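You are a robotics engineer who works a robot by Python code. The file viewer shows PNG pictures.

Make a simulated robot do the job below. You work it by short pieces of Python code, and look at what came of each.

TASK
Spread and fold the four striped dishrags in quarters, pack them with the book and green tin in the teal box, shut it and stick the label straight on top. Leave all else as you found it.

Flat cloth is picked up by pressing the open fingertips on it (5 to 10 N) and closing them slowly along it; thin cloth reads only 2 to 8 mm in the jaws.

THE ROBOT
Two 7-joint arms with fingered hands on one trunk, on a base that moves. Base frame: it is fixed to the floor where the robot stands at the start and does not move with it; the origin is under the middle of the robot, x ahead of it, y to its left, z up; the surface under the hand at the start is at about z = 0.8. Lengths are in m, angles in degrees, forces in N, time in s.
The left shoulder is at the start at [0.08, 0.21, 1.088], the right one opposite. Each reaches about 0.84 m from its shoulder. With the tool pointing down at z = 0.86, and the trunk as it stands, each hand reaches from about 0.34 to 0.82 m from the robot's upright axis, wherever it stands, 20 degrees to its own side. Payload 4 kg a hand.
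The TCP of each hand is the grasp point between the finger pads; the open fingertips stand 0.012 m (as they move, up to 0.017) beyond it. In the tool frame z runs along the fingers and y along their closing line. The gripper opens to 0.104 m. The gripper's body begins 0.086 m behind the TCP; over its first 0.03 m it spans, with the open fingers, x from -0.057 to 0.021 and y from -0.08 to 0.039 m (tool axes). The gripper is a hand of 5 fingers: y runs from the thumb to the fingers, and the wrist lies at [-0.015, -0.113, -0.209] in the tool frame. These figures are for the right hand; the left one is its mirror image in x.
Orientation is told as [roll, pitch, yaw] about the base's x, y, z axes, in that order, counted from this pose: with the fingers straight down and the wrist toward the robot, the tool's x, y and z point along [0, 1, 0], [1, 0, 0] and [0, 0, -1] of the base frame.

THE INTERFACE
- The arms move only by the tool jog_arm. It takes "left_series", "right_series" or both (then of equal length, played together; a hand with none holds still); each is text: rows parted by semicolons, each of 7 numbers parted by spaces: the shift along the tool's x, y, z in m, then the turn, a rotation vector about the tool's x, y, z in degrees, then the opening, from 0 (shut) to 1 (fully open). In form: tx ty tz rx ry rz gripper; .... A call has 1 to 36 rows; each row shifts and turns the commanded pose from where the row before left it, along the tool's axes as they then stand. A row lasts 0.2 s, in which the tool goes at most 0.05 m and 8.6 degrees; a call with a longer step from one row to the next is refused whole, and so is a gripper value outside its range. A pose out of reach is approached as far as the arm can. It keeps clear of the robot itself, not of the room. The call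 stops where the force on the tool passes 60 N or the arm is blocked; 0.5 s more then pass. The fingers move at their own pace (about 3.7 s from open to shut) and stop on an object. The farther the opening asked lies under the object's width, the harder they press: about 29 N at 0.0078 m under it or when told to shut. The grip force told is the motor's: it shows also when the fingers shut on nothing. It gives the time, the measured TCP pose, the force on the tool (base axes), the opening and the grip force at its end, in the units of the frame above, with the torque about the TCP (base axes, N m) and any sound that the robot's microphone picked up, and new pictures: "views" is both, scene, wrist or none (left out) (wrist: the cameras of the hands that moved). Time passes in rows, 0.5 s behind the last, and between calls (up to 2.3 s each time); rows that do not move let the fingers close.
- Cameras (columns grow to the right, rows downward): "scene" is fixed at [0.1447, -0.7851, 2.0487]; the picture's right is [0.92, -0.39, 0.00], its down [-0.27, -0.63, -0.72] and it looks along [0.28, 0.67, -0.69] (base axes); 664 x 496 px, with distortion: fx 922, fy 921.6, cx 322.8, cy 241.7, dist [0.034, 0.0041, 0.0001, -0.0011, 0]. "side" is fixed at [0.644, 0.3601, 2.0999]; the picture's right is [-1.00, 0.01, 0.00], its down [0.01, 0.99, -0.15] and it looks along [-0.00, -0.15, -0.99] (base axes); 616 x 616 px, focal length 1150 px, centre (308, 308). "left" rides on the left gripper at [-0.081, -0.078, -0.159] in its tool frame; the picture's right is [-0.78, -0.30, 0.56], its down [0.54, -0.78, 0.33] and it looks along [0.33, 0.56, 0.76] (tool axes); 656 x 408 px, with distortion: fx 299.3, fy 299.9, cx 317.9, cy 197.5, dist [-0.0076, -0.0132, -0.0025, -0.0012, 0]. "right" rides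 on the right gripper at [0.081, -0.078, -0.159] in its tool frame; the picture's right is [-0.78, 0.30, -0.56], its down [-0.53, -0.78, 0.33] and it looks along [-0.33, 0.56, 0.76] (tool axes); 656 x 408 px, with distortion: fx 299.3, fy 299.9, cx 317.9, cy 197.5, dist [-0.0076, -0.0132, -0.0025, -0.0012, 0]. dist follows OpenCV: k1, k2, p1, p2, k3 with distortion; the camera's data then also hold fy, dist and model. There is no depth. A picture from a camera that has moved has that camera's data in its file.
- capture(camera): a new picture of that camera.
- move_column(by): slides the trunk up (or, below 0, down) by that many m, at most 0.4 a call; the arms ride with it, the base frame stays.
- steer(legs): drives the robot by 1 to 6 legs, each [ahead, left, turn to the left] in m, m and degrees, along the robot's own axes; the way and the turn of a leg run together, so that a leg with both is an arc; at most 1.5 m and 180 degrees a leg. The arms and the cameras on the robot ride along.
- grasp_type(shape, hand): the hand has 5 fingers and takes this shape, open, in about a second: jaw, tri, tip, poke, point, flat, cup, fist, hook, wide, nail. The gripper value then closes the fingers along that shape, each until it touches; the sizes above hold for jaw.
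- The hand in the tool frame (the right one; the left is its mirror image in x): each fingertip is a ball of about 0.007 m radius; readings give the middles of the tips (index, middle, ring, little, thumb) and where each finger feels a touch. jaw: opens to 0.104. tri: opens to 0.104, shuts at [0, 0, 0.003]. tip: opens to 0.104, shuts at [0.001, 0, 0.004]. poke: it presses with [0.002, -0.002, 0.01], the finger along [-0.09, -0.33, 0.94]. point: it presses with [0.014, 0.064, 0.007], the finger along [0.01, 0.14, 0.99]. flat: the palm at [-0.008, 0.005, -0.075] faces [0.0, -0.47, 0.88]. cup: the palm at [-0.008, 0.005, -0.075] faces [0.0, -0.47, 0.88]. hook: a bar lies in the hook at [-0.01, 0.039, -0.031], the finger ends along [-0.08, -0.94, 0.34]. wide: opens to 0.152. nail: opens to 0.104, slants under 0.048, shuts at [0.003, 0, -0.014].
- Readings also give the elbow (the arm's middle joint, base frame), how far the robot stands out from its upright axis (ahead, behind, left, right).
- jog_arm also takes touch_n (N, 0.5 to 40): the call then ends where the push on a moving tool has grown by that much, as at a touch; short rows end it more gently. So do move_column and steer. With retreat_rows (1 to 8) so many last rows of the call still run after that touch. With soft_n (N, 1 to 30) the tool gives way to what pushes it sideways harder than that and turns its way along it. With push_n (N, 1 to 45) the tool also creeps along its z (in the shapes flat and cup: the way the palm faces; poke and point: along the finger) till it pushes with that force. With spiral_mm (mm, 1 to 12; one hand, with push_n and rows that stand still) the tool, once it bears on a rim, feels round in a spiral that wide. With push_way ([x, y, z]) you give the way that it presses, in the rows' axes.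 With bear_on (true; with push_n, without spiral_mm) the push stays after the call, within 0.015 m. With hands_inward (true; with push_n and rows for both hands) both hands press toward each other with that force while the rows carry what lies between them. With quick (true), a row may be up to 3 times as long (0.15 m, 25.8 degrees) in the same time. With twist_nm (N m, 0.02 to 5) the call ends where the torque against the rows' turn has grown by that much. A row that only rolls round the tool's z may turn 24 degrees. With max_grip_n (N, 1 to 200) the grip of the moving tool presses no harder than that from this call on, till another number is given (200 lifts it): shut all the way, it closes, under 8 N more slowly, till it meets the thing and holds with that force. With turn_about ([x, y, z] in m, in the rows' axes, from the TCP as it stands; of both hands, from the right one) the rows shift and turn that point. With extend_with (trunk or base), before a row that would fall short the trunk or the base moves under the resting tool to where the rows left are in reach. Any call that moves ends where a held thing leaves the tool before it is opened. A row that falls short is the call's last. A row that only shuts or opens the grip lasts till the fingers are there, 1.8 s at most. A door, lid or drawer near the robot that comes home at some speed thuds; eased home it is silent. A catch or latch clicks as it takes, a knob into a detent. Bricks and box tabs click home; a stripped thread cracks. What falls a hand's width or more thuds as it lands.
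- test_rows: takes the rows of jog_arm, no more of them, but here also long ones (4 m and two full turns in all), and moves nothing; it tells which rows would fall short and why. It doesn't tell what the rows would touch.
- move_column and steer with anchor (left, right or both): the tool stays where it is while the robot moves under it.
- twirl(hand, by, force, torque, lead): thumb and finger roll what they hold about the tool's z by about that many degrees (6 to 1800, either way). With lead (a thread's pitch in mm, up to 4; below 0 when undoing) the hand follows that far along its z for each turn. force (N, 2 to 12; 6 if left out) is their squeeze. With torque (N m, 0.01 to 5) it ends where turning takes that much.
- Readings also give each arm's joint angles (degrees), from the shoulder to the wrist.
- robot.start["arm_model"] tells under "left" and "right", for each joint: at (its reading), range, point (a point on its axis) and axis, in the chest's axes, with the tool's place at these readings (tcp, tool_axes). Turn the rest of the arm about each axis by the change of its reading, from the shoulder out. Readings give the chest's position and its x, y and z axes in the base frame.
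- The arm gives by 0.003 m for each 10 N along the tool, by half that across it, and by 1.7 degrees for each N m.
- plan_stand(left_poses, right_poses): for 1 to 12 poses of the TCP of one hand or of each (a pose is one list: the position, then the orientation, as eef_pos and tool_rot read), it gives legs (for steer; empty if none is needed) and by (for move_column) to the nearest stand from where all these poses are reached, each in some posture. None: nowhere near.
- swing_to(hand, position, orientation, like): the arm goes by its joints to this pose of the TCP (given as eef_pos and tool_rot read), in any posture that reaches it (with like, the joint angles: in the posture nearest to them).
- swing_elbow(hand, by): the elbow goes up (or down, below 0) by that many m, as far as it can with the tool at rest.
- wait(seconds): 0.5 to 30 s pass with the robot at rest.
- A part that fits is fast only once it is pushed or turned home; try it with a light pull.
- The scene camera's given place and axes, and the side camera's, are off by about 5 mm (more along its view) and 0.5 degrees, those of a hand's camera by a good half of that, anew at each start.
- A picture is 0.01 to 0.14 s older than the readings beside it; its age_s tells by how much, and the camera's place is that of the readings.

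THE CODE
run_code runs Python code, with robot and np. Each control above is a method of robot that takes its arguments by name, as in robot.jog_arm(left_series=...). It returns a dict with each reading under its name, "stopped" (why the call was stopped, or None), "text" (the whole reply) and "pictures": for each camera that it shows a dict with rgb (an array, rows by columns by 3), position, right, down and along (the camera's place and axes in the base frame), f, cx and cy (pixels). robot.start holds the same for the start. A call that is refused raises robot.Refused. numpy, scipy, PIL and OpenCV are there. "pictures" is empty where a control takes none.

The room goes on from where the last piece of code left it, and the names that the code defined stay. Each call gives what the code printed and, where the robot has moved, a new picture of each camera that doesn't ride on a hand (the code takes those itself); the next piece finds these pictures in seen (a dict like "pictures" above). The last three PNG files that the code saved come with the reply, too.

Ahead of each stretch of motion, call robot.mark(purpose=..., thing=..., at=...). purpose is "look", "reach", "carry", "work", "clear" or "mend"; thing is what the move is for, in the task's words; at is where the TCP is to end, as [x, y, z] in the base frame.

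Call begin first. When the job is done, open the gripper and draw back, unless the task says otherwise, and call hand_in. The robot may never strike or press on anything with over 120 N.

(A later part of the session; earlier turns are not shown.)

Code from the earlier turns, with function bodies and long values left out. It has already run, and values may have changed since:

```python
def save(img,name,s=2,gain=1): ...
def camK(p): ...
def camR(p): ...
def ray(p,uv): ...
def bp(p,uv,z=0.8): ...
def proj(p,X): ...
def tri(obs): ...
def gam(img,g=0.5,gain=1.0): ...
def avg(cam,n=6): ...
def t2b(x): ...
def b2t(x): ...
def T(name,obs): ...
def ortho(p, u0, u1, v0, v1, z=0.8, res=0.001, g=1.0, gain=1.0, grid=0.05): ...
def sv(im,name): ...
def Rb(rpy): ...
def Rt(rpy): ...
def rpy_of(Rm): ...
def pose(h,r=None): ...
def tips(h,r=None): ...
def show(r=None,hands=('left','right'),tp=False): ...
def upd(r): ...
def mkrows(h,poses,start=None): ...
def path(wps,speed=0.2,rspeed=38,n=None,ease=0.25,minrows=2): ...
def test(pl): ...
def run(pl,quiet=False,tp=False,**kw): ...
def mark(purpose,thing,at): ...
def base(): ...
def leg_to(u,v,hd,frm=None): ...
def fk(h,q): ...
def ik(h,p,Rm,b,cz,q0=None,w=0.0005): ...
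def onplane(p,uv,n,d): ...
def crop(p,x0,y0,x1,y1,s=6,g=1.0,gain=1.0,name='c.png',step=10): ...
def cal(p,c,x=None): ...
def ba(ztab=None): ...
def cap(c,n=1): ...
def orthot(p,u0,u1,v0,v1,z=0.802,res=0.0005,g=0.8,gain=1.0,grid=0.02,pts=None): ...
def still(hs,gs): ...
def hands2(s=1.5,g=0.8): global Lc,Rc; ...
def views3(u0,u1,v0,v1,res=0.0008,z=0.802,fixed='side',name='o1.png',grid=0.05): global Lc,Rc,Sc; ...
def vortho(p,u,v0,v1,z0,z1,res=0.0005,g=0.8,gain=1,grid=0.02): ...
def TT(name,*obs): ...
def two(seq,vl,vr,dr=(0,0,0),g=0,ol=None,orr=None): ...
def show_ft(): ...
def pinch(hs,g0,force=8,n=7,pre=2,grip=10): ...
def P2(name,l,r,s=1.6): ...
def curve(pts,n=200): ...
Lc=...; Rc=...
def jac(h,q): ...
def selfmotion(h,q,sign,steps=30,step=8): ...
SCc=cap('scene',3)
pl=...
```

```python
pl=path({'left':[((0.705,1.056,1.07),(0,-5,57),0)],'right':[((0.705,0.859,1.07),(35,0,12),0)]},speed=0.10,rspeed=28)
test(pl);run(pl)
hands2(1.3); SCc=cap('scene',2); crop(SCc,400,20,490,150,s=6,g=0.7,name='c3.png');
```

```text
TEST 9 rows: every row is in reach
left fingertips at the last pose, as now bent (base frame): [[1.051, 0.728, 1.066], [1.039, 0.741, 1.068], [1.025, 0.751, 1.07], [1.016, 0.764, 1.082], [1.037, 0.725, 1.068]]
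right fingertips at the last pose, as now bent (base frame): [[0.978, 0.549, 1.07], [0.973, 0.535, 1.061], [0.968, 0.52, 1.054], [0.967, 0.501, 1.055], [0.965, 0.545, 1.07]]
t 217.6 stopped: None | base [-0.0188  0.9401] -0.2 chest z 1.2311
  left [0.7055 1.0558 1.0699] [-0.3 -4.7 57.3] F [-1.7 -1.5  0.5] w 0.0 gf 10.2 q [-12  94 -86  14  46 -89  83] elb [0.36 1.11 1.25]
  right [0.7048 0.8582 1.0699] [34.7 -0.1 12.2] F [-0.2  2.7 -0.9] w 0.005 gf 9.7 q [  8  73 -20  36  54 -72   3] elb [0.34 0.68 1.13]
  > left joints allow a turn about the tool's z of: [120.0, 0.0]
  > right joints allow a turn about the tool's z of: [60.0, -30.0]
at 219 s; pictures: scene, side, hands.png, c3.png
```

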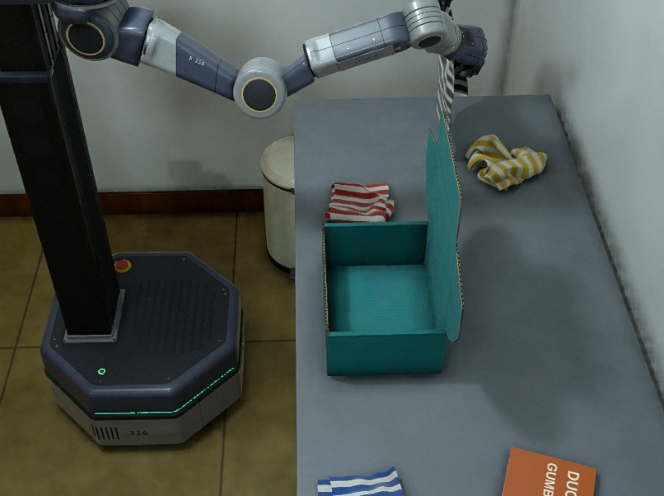

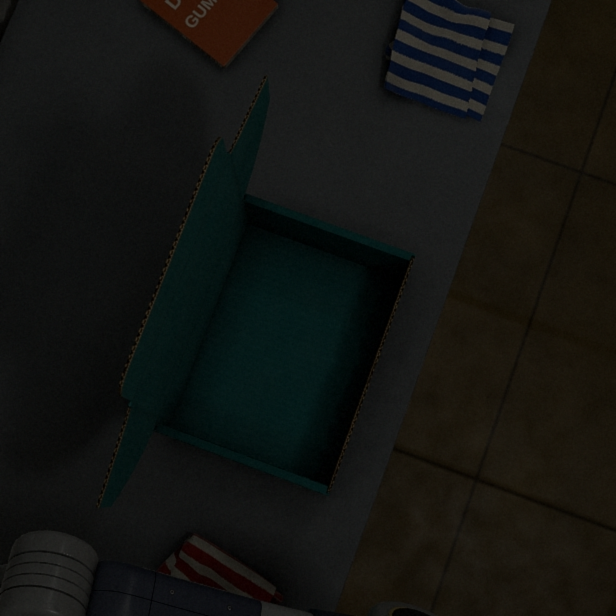

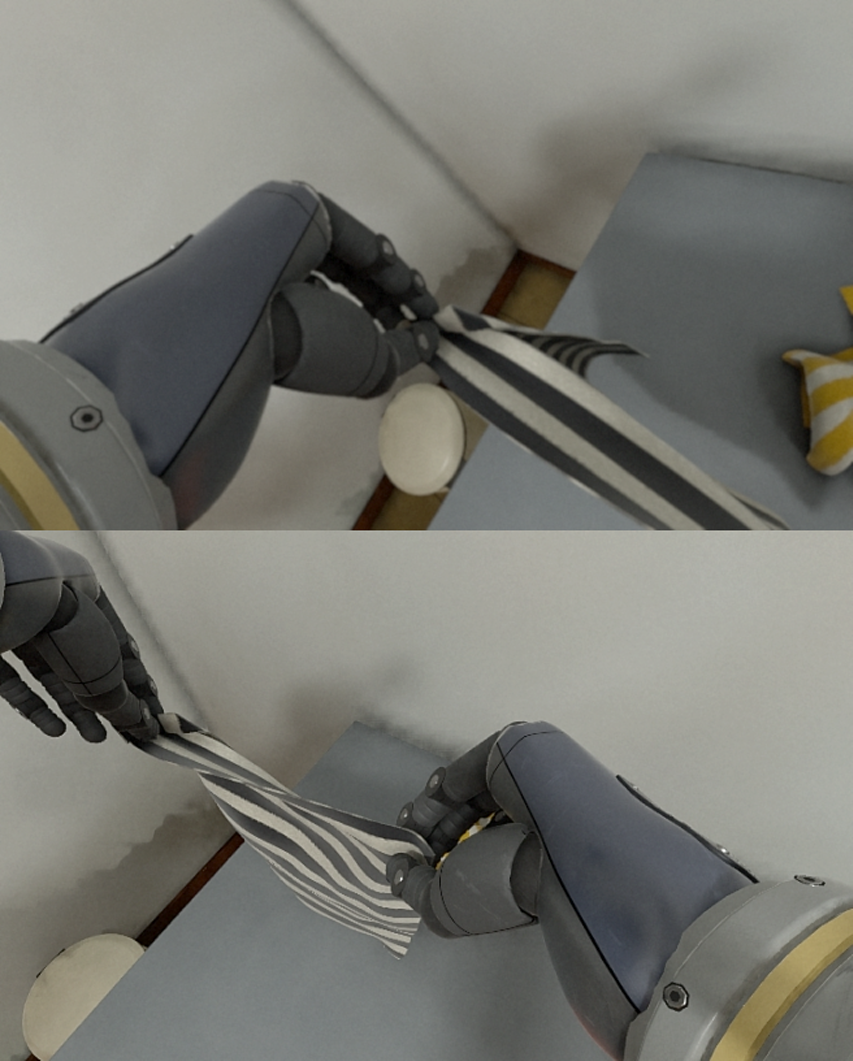

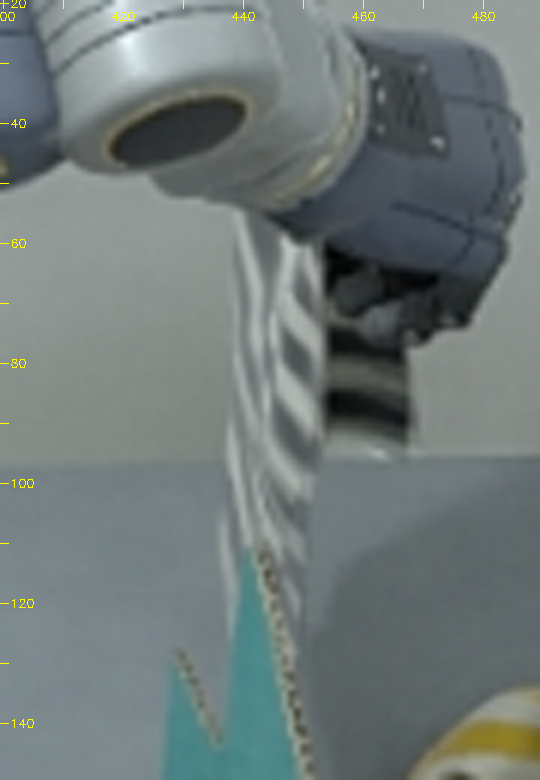

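```python
seq=[(0.68,1.03),(0.61,0.975),(0.53,0.91),(0.465,0.855),(0.435,0.83)]
pl=path({'left':[((u,1.058,z),(0,-5,y),0) for (u,z),y in zip(seq,(57,57,57,57,57))],
         'right':[((u,0.861,z),(r_,p_,12),0) for (u,z),r_,p_ in zip(seq,(35,34,32,30,30),(0,-3,-7,-10,-12))]},speed=0.12)
test(pl)
```

```text
TEST 21 rows: every row is in reach
left fingertips at the last pose, as now bent (base frame): [[0.8, 0.83, 0.826], [0.788, 0.843, 0.828], [0.775, 0.853, 0.83], [0.765, 0.866, 0.842], [0.785, 0.827, 0.828]]
right fingertips at the last pose, as now bent (base frame): [[0.728, 0.651, 0.831], [0.725, 0.636, 0.823], [0.721, 0.62, 0.817], [0.719, 0.601, 0.82], [0.715, 0.647, 0.829]]
at 221 s; pictures: scene, side
```

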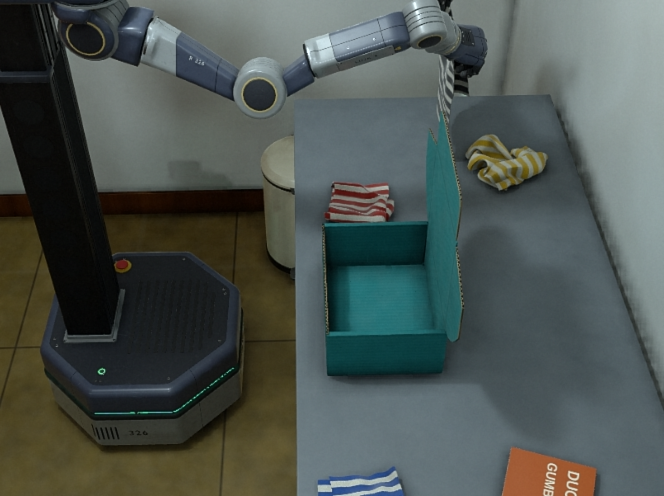

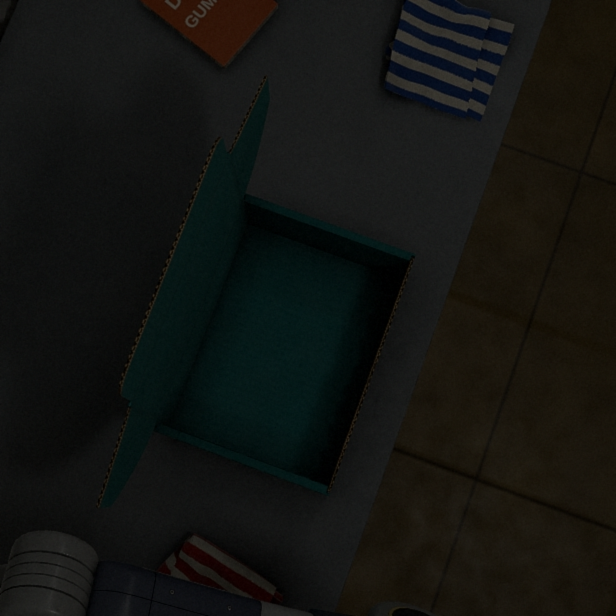

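```python
run(pl,tp=True)
hands2(1.3)
views3(0.38,0.72,0.80,1.12,res=0.0007,z=0.803,fixed='scene')
```

```text
t 225.4 stopped: None | base [-0.0188  0.9401] -0.2 chest z 1.2309
  left [0.4332 1.0607 0.8302] [ 0.1 -5.  56.8] F [ 0.2 -1.1  1. ] w 0.0 gf 9.8 q [  18   63 -107   89   34 -106  136] elb [0.31 1.25 1.1 ]
    tips [[0.4438, 1.0638, 0.8261], [0.4274, 1.0723, 0.8274], [0.4107, 1.0768, 0.8305], [0.3973, 1.085, 0.8432], [0.4308, 1.0557, 0.8277]]
  right [0.4335 0.8625 0.829 ] [ 30.  -12.   11.9] F [ 1.3  2.3 -1.1] w 0.005 gf 9.6 q [ 28  -5 -23  99  43 -57 -22] elb [0.02 0.74 0.93]
    tips [[0.4406, 0.872, 0.8305], [0.4439, 0.856, 0.8227], [0.4447, 0.8398, 0.8154], [0.451, 0.8219, 0.8191], [0.43, 0.863, 0.828]]
  > left joints allow a turn about the tool's z of: [360.0, -50.0]
  > right joints allow a turn about the tool's z of: [160.0, -180.0]
  off goal left [-0.0018  0.0027  0.0002]
  off goal right [-0.0015  0.0015 -0.001 ]
at 225 s; pictures: scene, side, hands.png, o1.png
```

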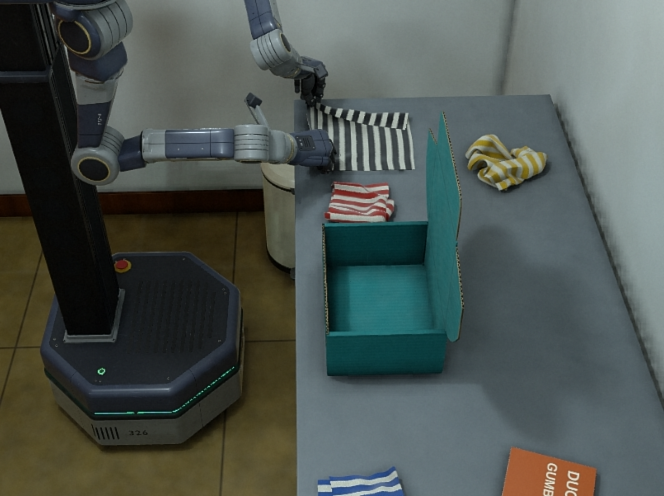

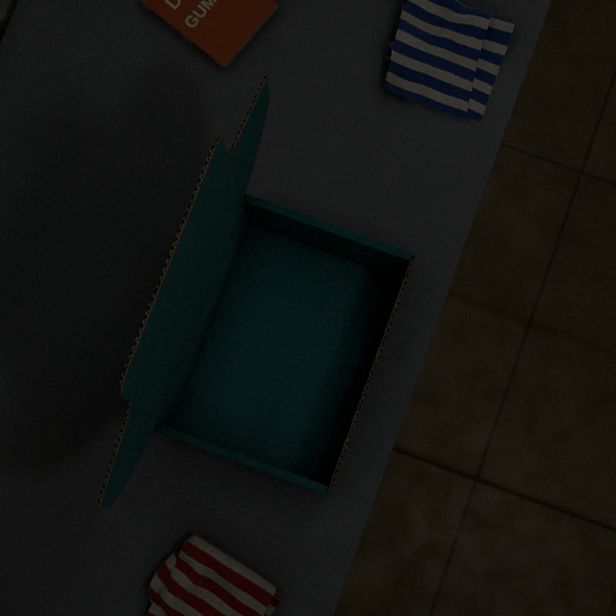

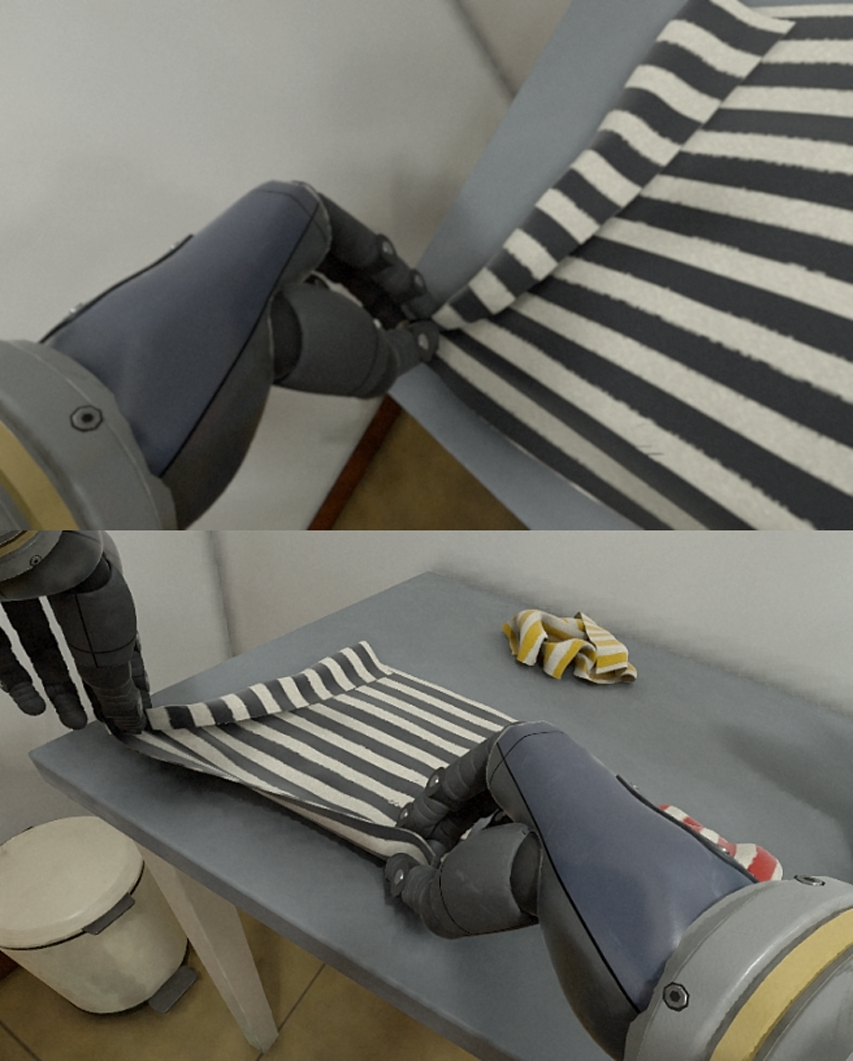

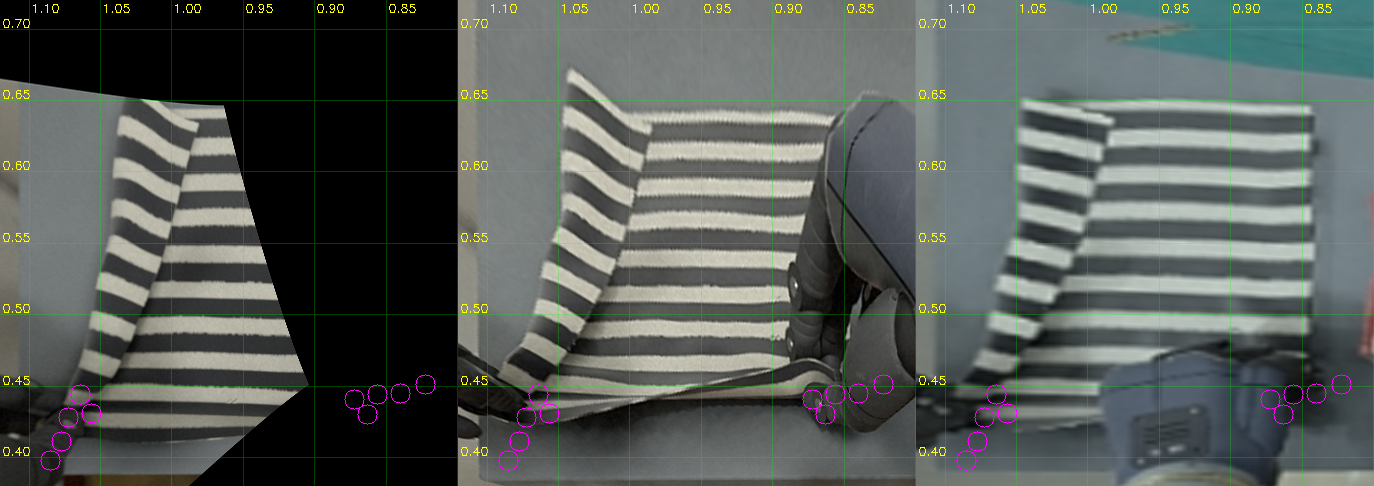

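```python
mark('clear','black striped dishrag',(0.44,1.075,0.88))
p,Rm=pose('left')
run({'left':[(p+np.array([0.004*s,0.012*s,0.002*s]),Rm,0.32*s) for s in (0.25,0.5,0.75,1,1)]},quiet=True)
pl=path({'left':[((0.437,1.078,0.865),(0,-5,50),0.32),((0.47,1.075,0.90),(0,-3,10),0.32),((0.50,1.06,0.90),(0,0,-20),0.32)]},speed=0.12)
test(pl);run(pl)
hands2(1.3)
views3(0.38,0.72,0.80,1.12,res=0.0007,z=0.803,fixed='scene')
```

```text
TEST 15 rows: every row is in reach
left fingertips at the last pose, as now bent (base frame): [[0.864, 0.786, 0.896], [0.876, 0.798, 0.896], [0.887, 0.81, 0.9], [0.899, 0.821, 0.913], [0.833, 0.822, 0.897]]
t 230.9 stopped: None | base [-0.0188  0.9401] -0.2 chest z 1.2316
  left [0.4997 1.0593 0.8995] [  0.1   0.2 -19.8] F [-0.6  2.1  1.6] w 0.0316 gf 0.1 q [  39   91 -118   99   48  -39   66] elb [0.28 1.35 1.25]
  > left joints allow a turn about the tool's z of: [20.0, -150.0]
at 231 s; pictures: scene, side, hands.png, o1.png
```

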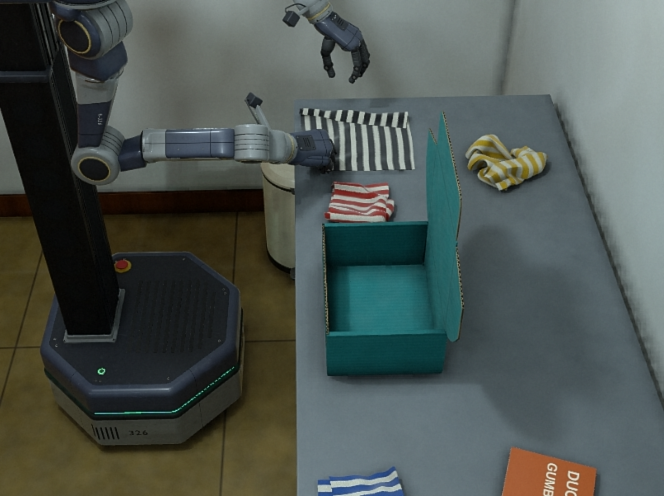

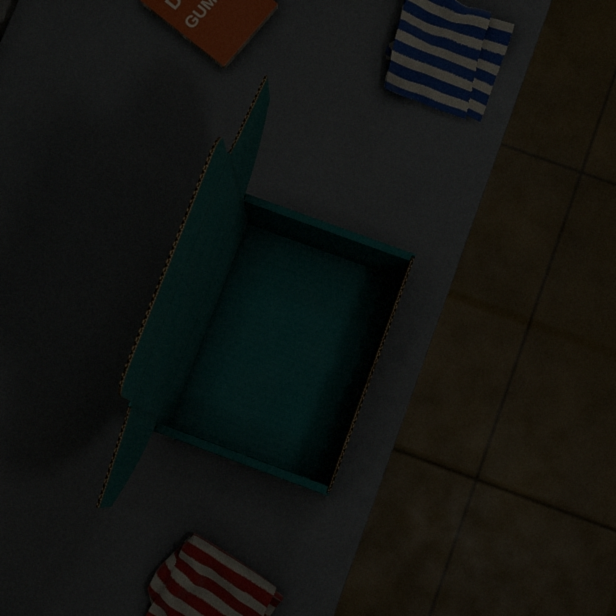

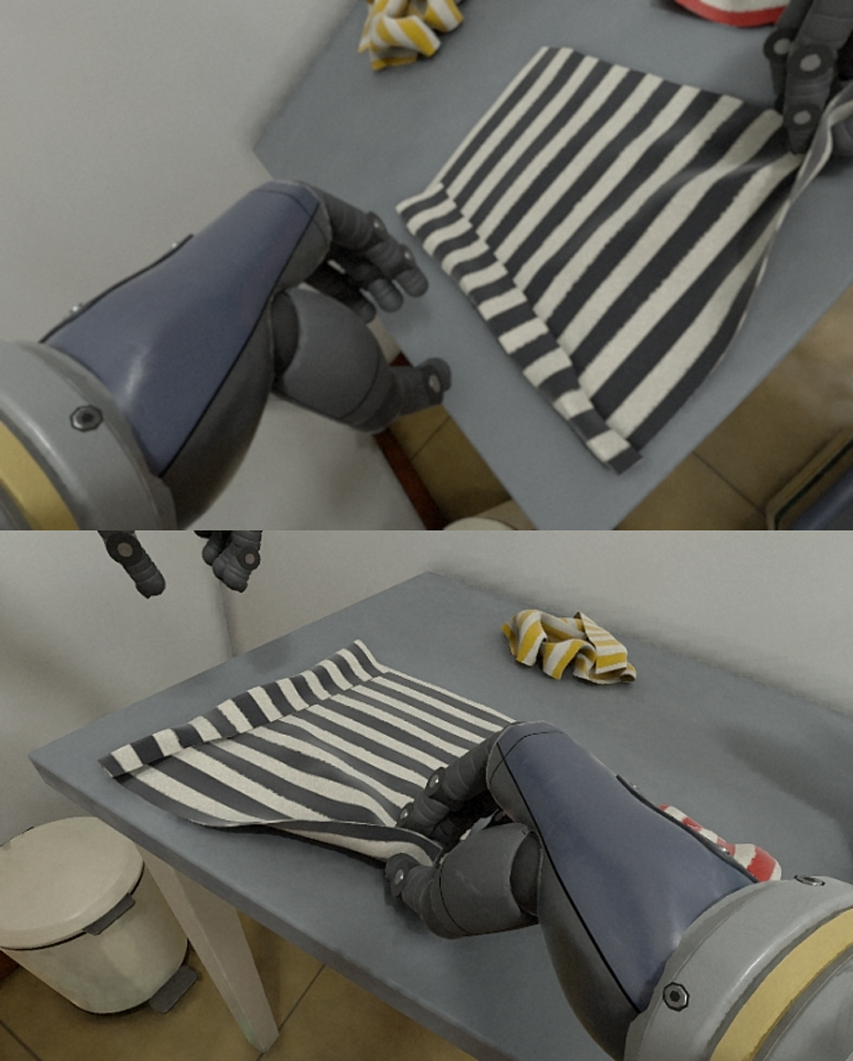

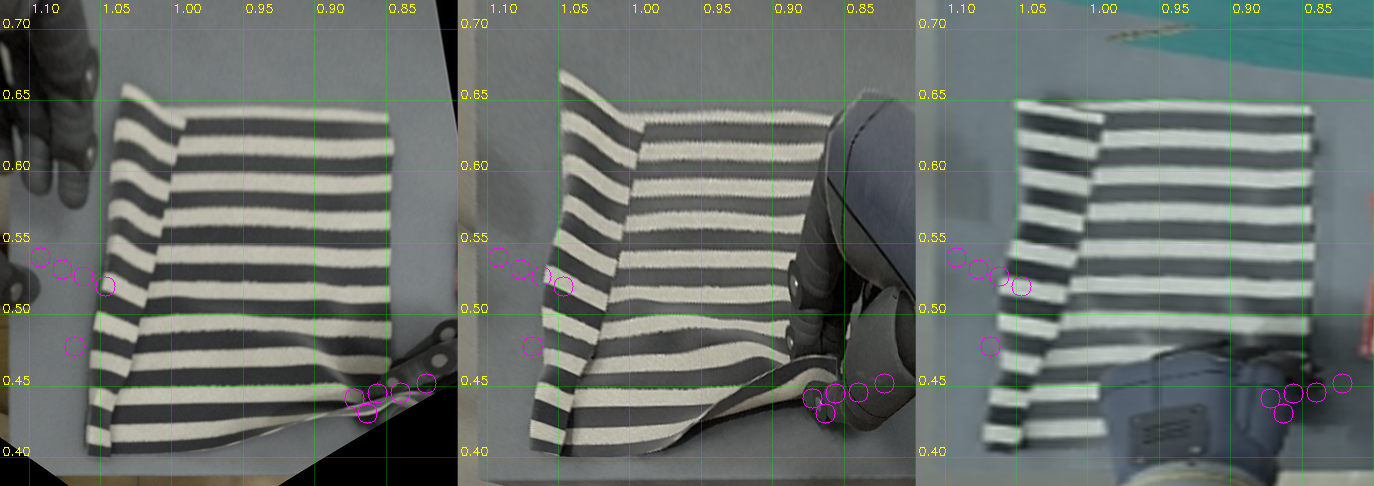

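```python
p,Rm=pose('right')
run({'right':[(p+np.array([-0.010*s,0,0.006*s]),Rm,0.05+0.3*s) for s in (0.25,0.5,0.75,1,1)]},quiet=True)
mark('reach','black striped dishrag',(0.524,0.872,0.814))
pl=path({'right':[((0.41,0.855,0.875),(24,-10,12),0.36),((0.47,0.862,0.895),(10,-4,10),0.40),((0.522,0.871,0.85),(0,-2,8),0.41)],
         'left':[((0.51,1.06,0.90),(0,0,-20),0.55),((0.525,1.06,0.90),(0,0,-20),0.8),((0.535,1.06,0.895),(0,0,-20),1.0)]},speed=0.10)
test(pl);run(pl,tp=True)
views3(0.38,0.72,0.80,1.12,res=0.0007,z=0.803,fixed='scene')
```

```text
TEST 12 rows: every row is in reach
left fingertips at the last pose, as now bent (base frame): [[0.897, 0.773, 0.892], [0.909, 0.786, 0.892], [0.92, 0.798, 0.896], [0.932, 0.808, 0.909], [0.866, 0.809, 0.892]]
right fingertips at the last pose, as now bent (base frame): [[0.828, 0.622, 0.847], [0.825, 0.605, 0.847], [0.821, 0.588, 0.851], [0.819, 0.574, 0.863], [0.777, 0.627, 0.846]]
t 235.2 stopped: None | base [-0.0188  0.9401] -0.2 chest z 1.2309
  right [0.5218 0.8708 0.8498] [ 0.4 -2.2  8. ] F [ 0.1  0.3 -0.6] w 0.0406 gf 0.1 q [ 11  23 -38  89   1 -70  21] elb [0.16 0.7  0.95]
    tips [[0.5492, 0.8804, 0.8466], [0.5515, 0.8645, 0.8468], [0.5546, 0.8466, 0.8502], [0.5571, 0.8321, 0.8634], [0.494, 0.8659, 0.8454]]
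  left [0.5349 1.0599 0.8957] [  0.2  -0.2 -20.3] F [-0.5  0.7  0.8] w 0.0972 gf 0.1 q [  36   91 -118   91   54  -36   60] elb [0.29 1.34 1.25]
    tips [[0.5885, 1.033, 0.8925], [0.5937, 1.0499, 0.892], [0.6001, 1.0651, 0.8957], [0.6015, 1.0807, 0.9153], [0.4796, 1.0802, 0.8944]]
  > left joints allow a turn about the tool's z of: [10.0, -170.0]
  > right joints allow a turn about the tool's z of: [150.0, -150.0]
at 236 s; pictures: scene, side, o1.png
```

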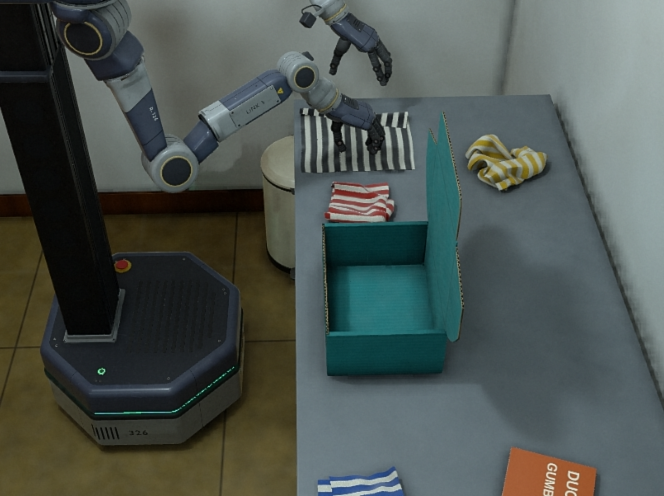

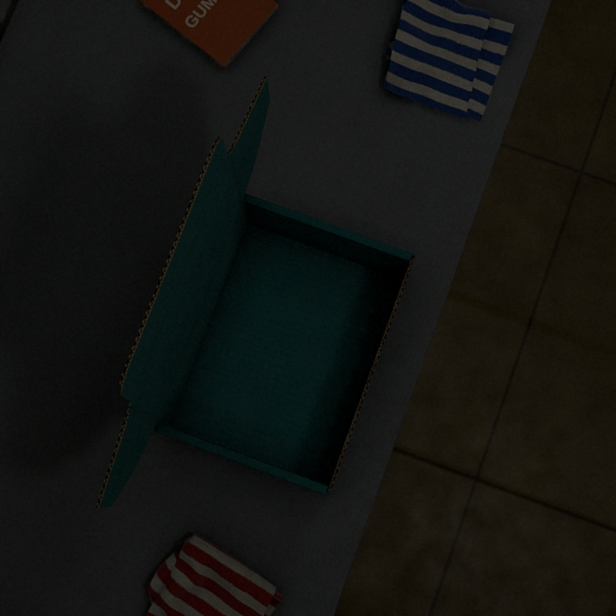

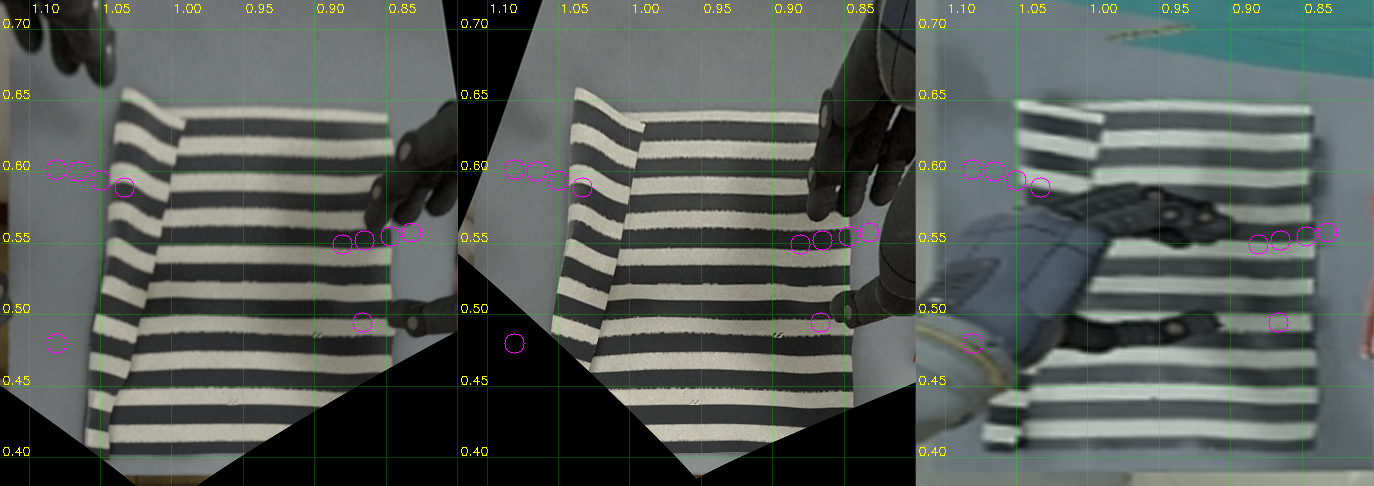

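```python
pl=path({'right':[((0.522,0.871,0.83),(0,-2,24),0.41),((0.522,0.871,0.8135),(0,-2,27),0.41)],
         'left':[((0.543,0.985,0.865),(0,0,-39),1.0),((0.545,0.973,0.8175),(0,0,-42),1.0)]},speed=0.09)
test(pl)
mark('work','spread the black striped dishrag',(0.535,1.095,0.818))
run(pl)
r=upd(robot.jog_arm(**still(['right'],[0.41]*3),push_n=4,bear_on=True)); show(tp=True)
pl=path({'left':[((0.542,1.02,0.8175),(0,0,-20),1.0),((0.538,1.06,0.818),(0,0,-8),1.0),((0.535,1.10,0.820),(0,0,-5),1.0)]},speed=0.07,rspeed=28)
test(pl);run(pl,tp=True)
hands2(1.3)
views3(0.38,0.72,0.80,1.12,res=0.0007,z=0.803,fixed='scene')
```

```text
TEST 10 rows: every row is in reach
left fingertips at the last pose, as now bent (base frame): [[0.883, 0.653, 0.815], [0.898, 0.661, 0.814], [0.914, 0.668, 0.818], [0.926, 0.678, 0.837], [0.835, 0.761, 0.817]]
right fingertips at the last pose, as now bent (base frame): [[0.83, 0.63, 0.81], [0.832, 0.613, 0.81], [0.834, 0.596, 0.814], [0.836, 0.582, 0.827], [0.774, 0.617, 0.809]]
t 241.0 stopped: None | base [-0.0188  0.9401] -0.2 chest z 1.2299
  right [0.5218 0.8707 0.8136] [-0.4 -1.7 27. ] F [ 1.2 -0.8  1.4] w 0.0409 gf 0.1 q [ 17  22 -39  83  17 -62  -5] elb [0.15 0.69 0.95]
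  left [0.5459 0.9729 0.8176] [ -0.4   0.1 -41.8] F [-0.8  1.1  0.3] w 0.0972 gf 0.1 q [  20   82 -124   71   75  -19   27] elb [0.34 1.27 1.2 ]
  > left joints allow a turn about the tool's z of: [0.0, 0.0]
  > right joints allow a turn about the tool's z of: [100.0, -120.0]
t 241.9 stopped: None | base [-0.0188  0.9401] -0.2 chest z 1.2299
  left [0.5459 0.9729 0.8179] [ -0.3   0.1 -41.8] F [-0.9  1.   0.2] w 0.0972 gf 0.1 q [  20   82 -124   71   75  -19   27] elb [0.34 1.27 1.2 ]
    tips [[0.5858, 0.9281, 0.8144], [0.5969, 0.942, 0.8138], [0.6084, 0.9538, 0.8174], [0.6157, 0.9679, 0.8369], [0.5019, 1.012, 0.8169]]
  right [0.5218 0.8705 0.8134] [-0.4 -1.7 27. ] F [ 1.  -1.2  3.2] w 0.0414 gf 0.1 q [ 17  22 -39  83  17 -62  -5] elb [0.15 0.69 0.95]
    tips [[0.5446, 0.8884, 0.8099], [0.552, 0.8742, 0.8103], [0.5607, 0.8582, 0.814], [0.5679, 0.8456, 0.8274], [0.4957, 0.8571, 0.8097]]
  > left_mean force: [-0.53, 1.42, 0.31]
  > right_mean force: [0.59, -1.44, 2.4]
  > right joints allow a turn about the tool's z of: [100.0, -110.0]
TEST 13 rows: every row is in reach
left fingertips at the last pose, as now bent (base frame): [[0.948, 0.799, 0.817], [0.956, 0.814, 0.816], [0.963, 0.83, 0.82], [0.967, 0.844, 0.839], [0.845, 0.857, 0.819]]
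t 245.5 stopped: None | base [-0.0188  0.9401] -0.2 chest z 1.2307
  left [0.534  1.1    0.8197] [-0.3 -0.2 -5.2] F [-0.5 -0.1  0. ] w 0.0972 gf 0.0 q [  40   75 -117   86   35  -43   73] elb [0.27 1.35 1.16]
    tips [[0.5928, 1.0879, 0.8165], [0.5934, 1.1056, 0.8159], [0.5955, 1.122, 0.8195], [0.5929, 1.1376, 0.839], [0.4753, 1.1051, 0.8184]]
  > left joints allow a turn about the tool's z of: [30.0, -140.0]
at 248 s; pictures: scene, side, hands.png, o1.png
```

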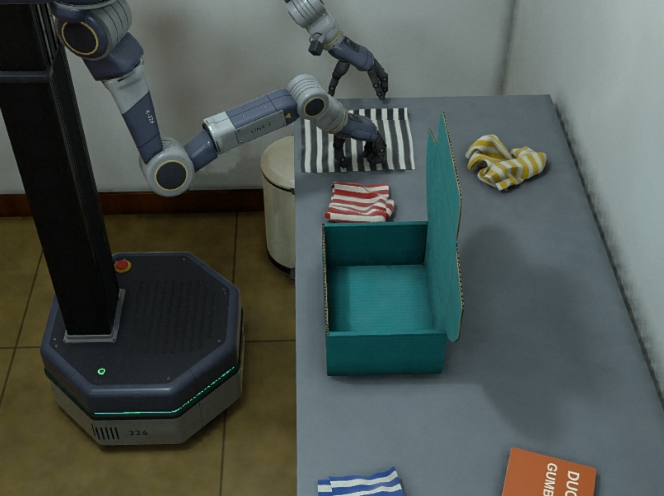

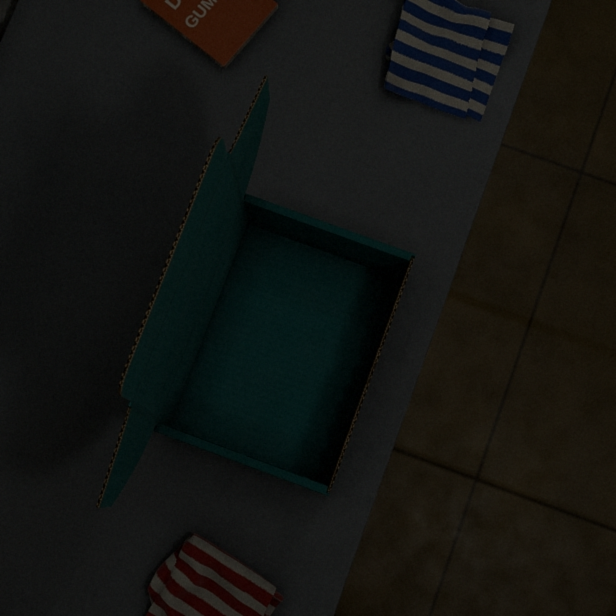

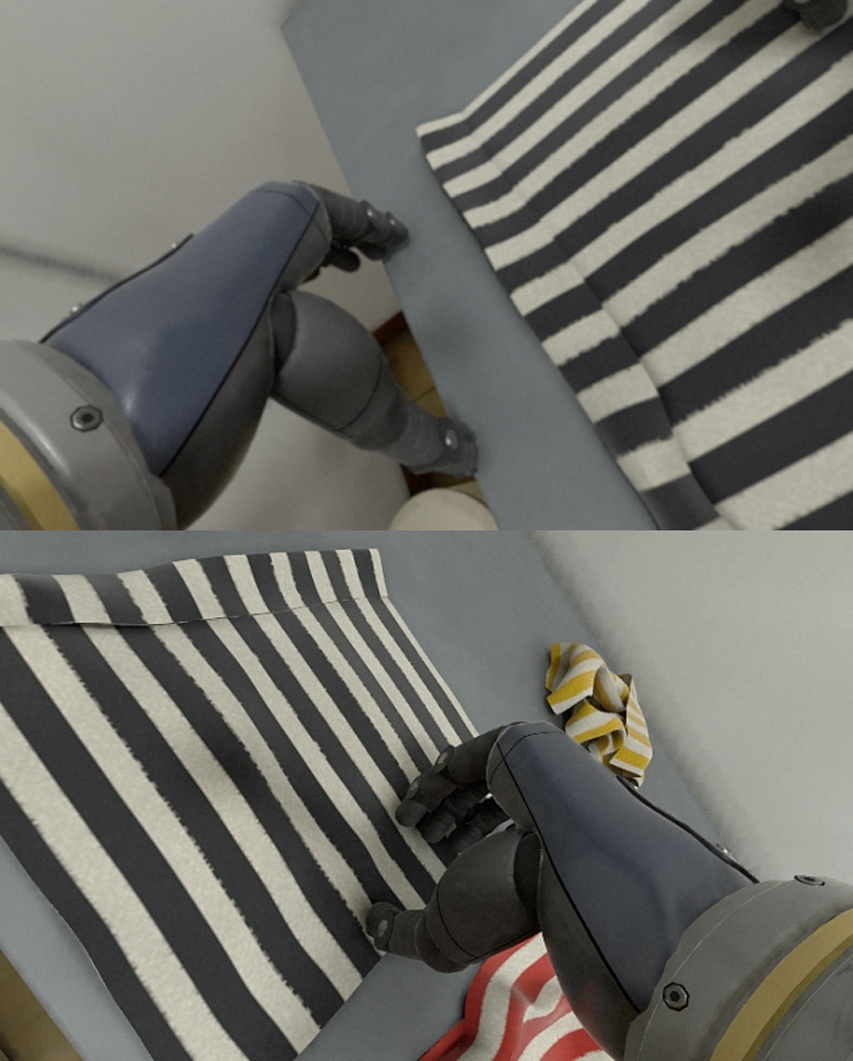

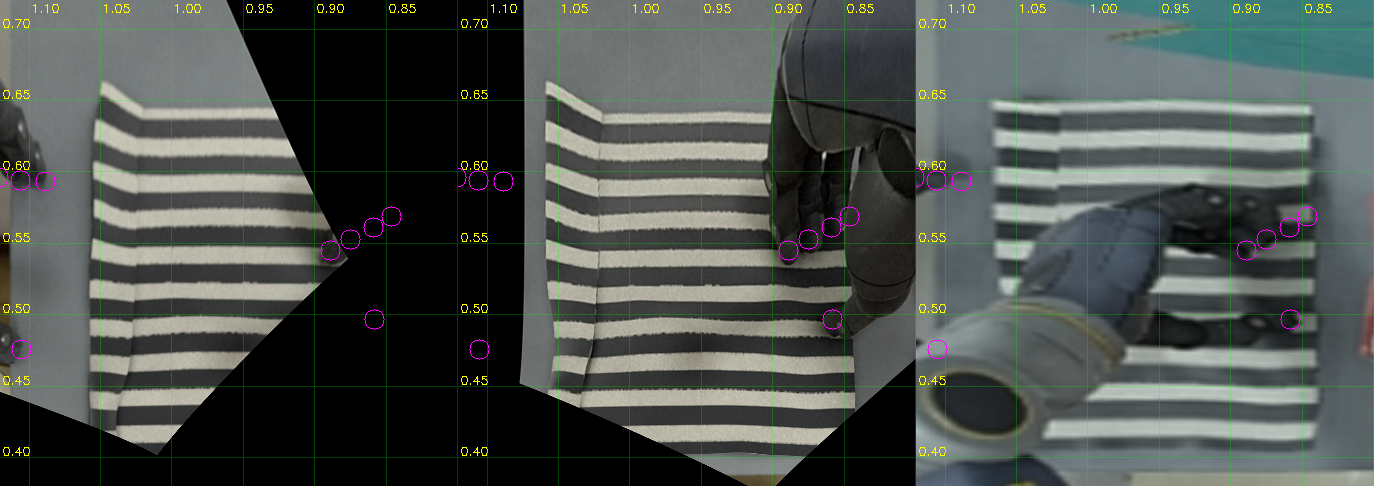

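```python
pl=path({'left':[((0.533,1.095,0.86),(0,0,-10),0.8),((0.527,1.03,0.875),(0,-1,-30),0.55),((0.523,0.985,0.85),(0,-2,-42),0.42),((0.523,0.98,0.8135),(0,-2,-42),0.41)]},speed=0.10)
test(pl);run(pl,quiet=True)
r=upd(robot.jog_arm(**still(['left','right'],[0.41]*3),push_n=4)); show(tp=True)
def slide(d,hs=('left','right'),speed=0.06,dz=0):
    return path({h:[(pose(h)[0]+np.array([d[0],d[1],dz]),None,None)] for h in hs},speed=speed)
pl=slide((0,0.115)); test(pl); run(pl,tp=True)
hands2(1.3)
```

```text
TEST 14 rows: every row is in reach
left fingertips at the last pose, as now bent (base frame): [[0.866, 0.667, 0.812], [0.881, 0.675, 0.811], [0.896, 0.683, 0.815], [0.908, 0.693, 0.834], [0.818, 0.775, 0.81]]
t 253.7 stopped: None | base [-0.0188  0.9401] -0.2 chest z 1.2311
  left [0.5241 0.9798 0.8126] [  0.2  -1.5 -41.9] F [-0.6  0.5  3.9] w 0.0431 gf 0.2 q [  25   79 -123   77   58  -21   38] elb [0.32 1.29 1.19]
    tips [[0.5413, 0.9567, 0.8099], [0.5533, 0.9694, 0.8088], [0.5643, 0.9817, 0.8134], [0.5759, 0.9919, 0.8252], [0.5018, 0.9987, 0.8089]]
  right [0.522  0.8707 0.8135] [-0.4 -1.6 27. ] F [ 0.7 -0.8  4. ] w 0.0414 gf 0.1 q [ 17  22 -39  83  17 -62  -5] elb [0.15 0.69 0.95]
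    tips [[0.5448, 0.8885, 0.81], [0.5521, 0.8743, 0.8104], [0.5609, 0.8584, 0.814], [0.568, 0.8458, 0.8274], [0.4958, 0.8572, 0.8099]]
  > left_mean force: [-0.39, 0.8, 2.49]
  > right_mean force: [0.37, -0.59, 4.41]
  > left joints allow a turn about the tool's z of: [0.0, -150.0]
  > right joints allow a turn about the tool's z of: [150.0, -110.0]
TEST 13 rows: every row is in reach
left fingertips at the last pose, as now bent (base frame): [[0.893, 0.802, 0.808], [0.908, 0.81, 0.808], [0.924, 0.817, 0.812], [0.938, 0.822, 0.824], [0.873, 0.856, 0.807]]
right fingertips at the last pose, as now bent (base frame): [[0.872, 0.737, 0.809], [0.874, 0.72, 0.809], [0.876, 0.703, 0.813], [0.878, 0.689, 0.825], [0.816, 0.726, 0.808]]
t 256.8 stopped: None | base [-0.0188  0.9401] -0.2 chest z 1.23
  left [0.5234 1.0942 0.8124] [  0.1  -1.4 -41.9] F [0.2 1.9 4.6] w 0.0431 gf 0.1 q [  41   82 -126   79   88  -15   -1] elb [0.28 1.36 1.2 ]
    tips [[0.5406, 1.071, 0.8097], [0.5526, 1.0837, 0.8085], [0.5637, 1.0961, 0.8131], [0.5753, 1.1063, 0.8248], [0.5009, 1.1128, 0.8086]]
  right [0.5221 0.9852 0.8132] [-0.5 -1.6 27. ] F [ 0.5 -1.3  1.8] w 0.0417 gf 0.0 q [ -2  31 -41  73   9 -60  16] elb [0.2  0.72 0.96]
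    tips [[0.5449, 1.0031, 0.8096], [0.5522, 0.9889, 0.8101], [0.561, 0.973, 0.8138], [0.5681, 0.9603, 0.8272], [0.4956, 0.9728, 0.8101]]
  > left_touch: [-, -, -, -, [-0.0056, -0.0314, 0.012]]
  > left joints allow a turn about the tool's z of: [0.0, 0.0]
  > right joints allow a turn about the tool's z of: [110.0, -100.0]
at 257 s; pictures: scene, side, hands.png
```

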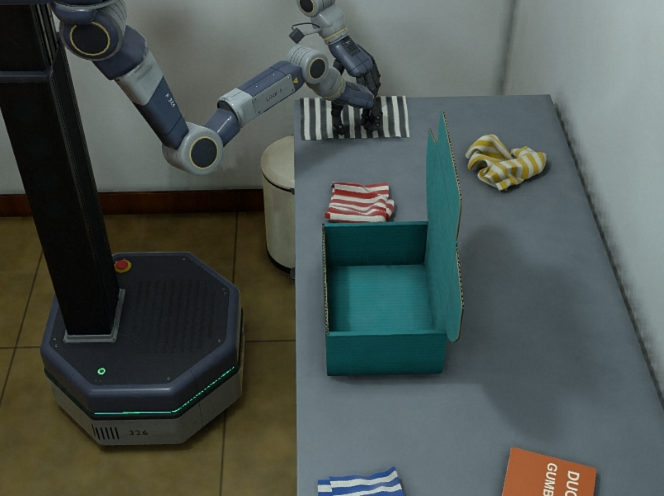

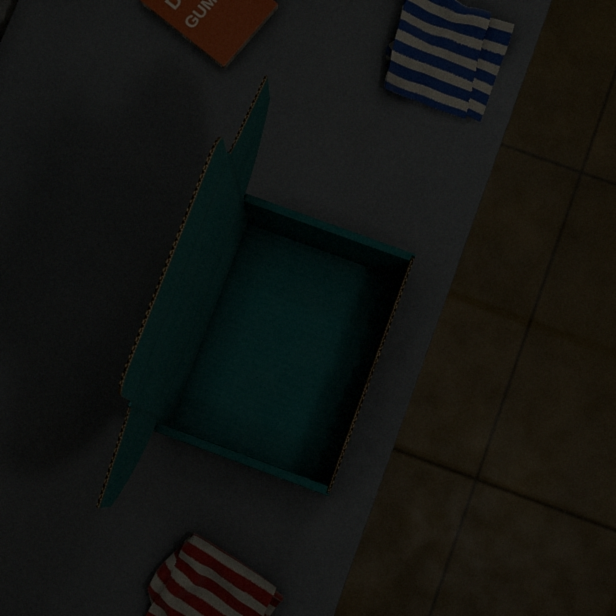

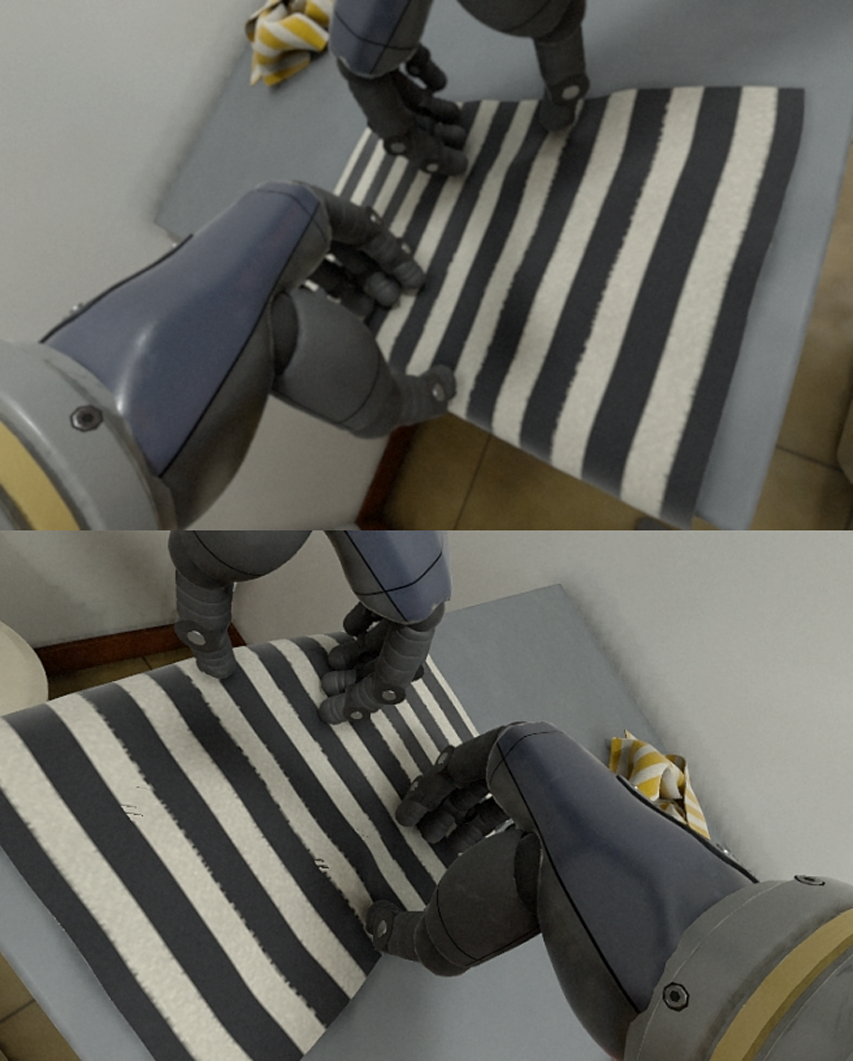

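```python
show()
hands2(1.0)
ps=cap('side',3)
crop(ps,0,100,400,500,s=2,g=0.6,gain=2.5,name='side.png')
pc=cap('scene',2)
sv(pc['rgb'],'scene.png') if False else None
```

```text
t 256.8 stopped: None | base [-0.0188  0.9401] -0.2 chest z 1.23
  left [0.5234 1.0942 0.8124] [  0.1  -1.4 -41.9] F [0.2 1.9 4.6] w 0.0431 gf 0.1 q [  41   82 -126   79   88  -15   -1] elb [0.28 1.36 1.2 ]
  right [0.5221 0.9852 0.8132] [-0.5 -1.6 27. ] F [ 0.5 -1.3  1.8] w 0.0417 gf 0.0 q [ -2  31 -41  73   9 -60  16] elb [0.2  0.72 0.96]
  > left_touch: [-, -, -, -, [-0.0056, -0.0314, 0.012]]
  > left joints allow a turn about the tool's z of: [0.0, 0.0]
  > right joints allow a turn about the tool's z of: [110.0, -100.0]
at 260 s; pictures: hands.png, side.png
```

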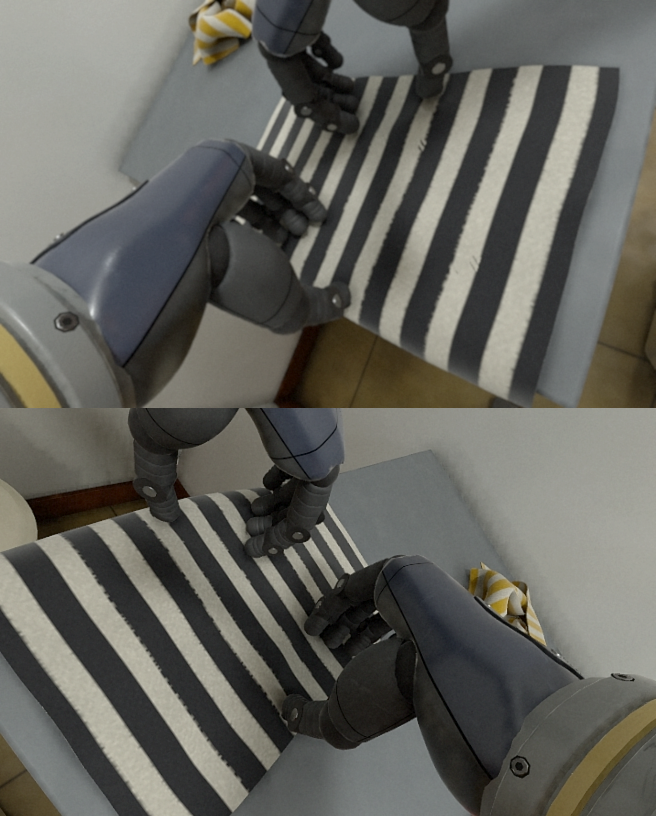

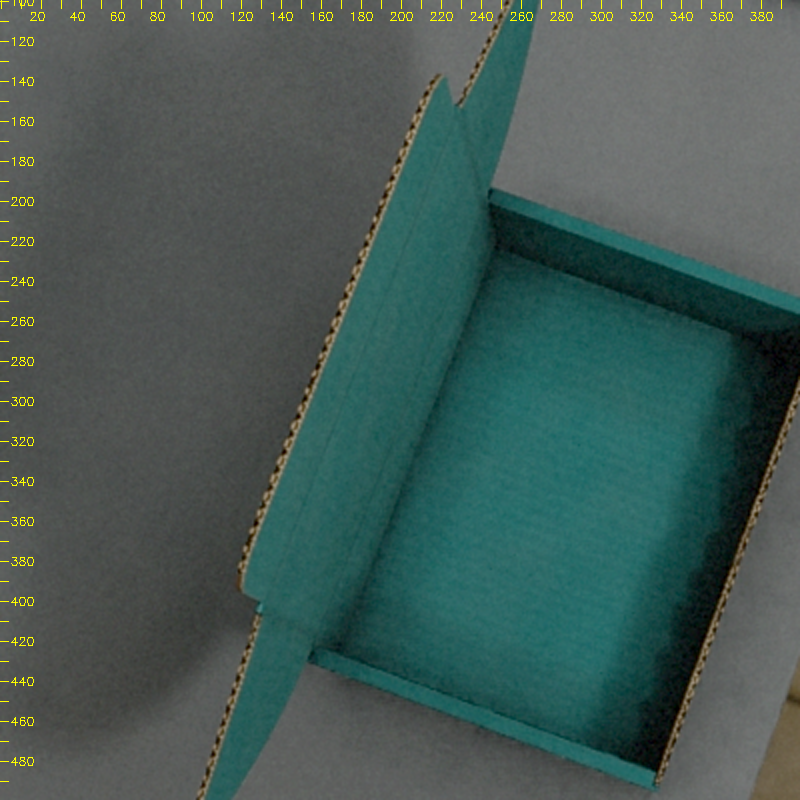

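```python
import inspect
crop(pc,0,0,664,496,s=1.6,name='scene.png')
```

```text
at 260 s; pictures: scene.png
```

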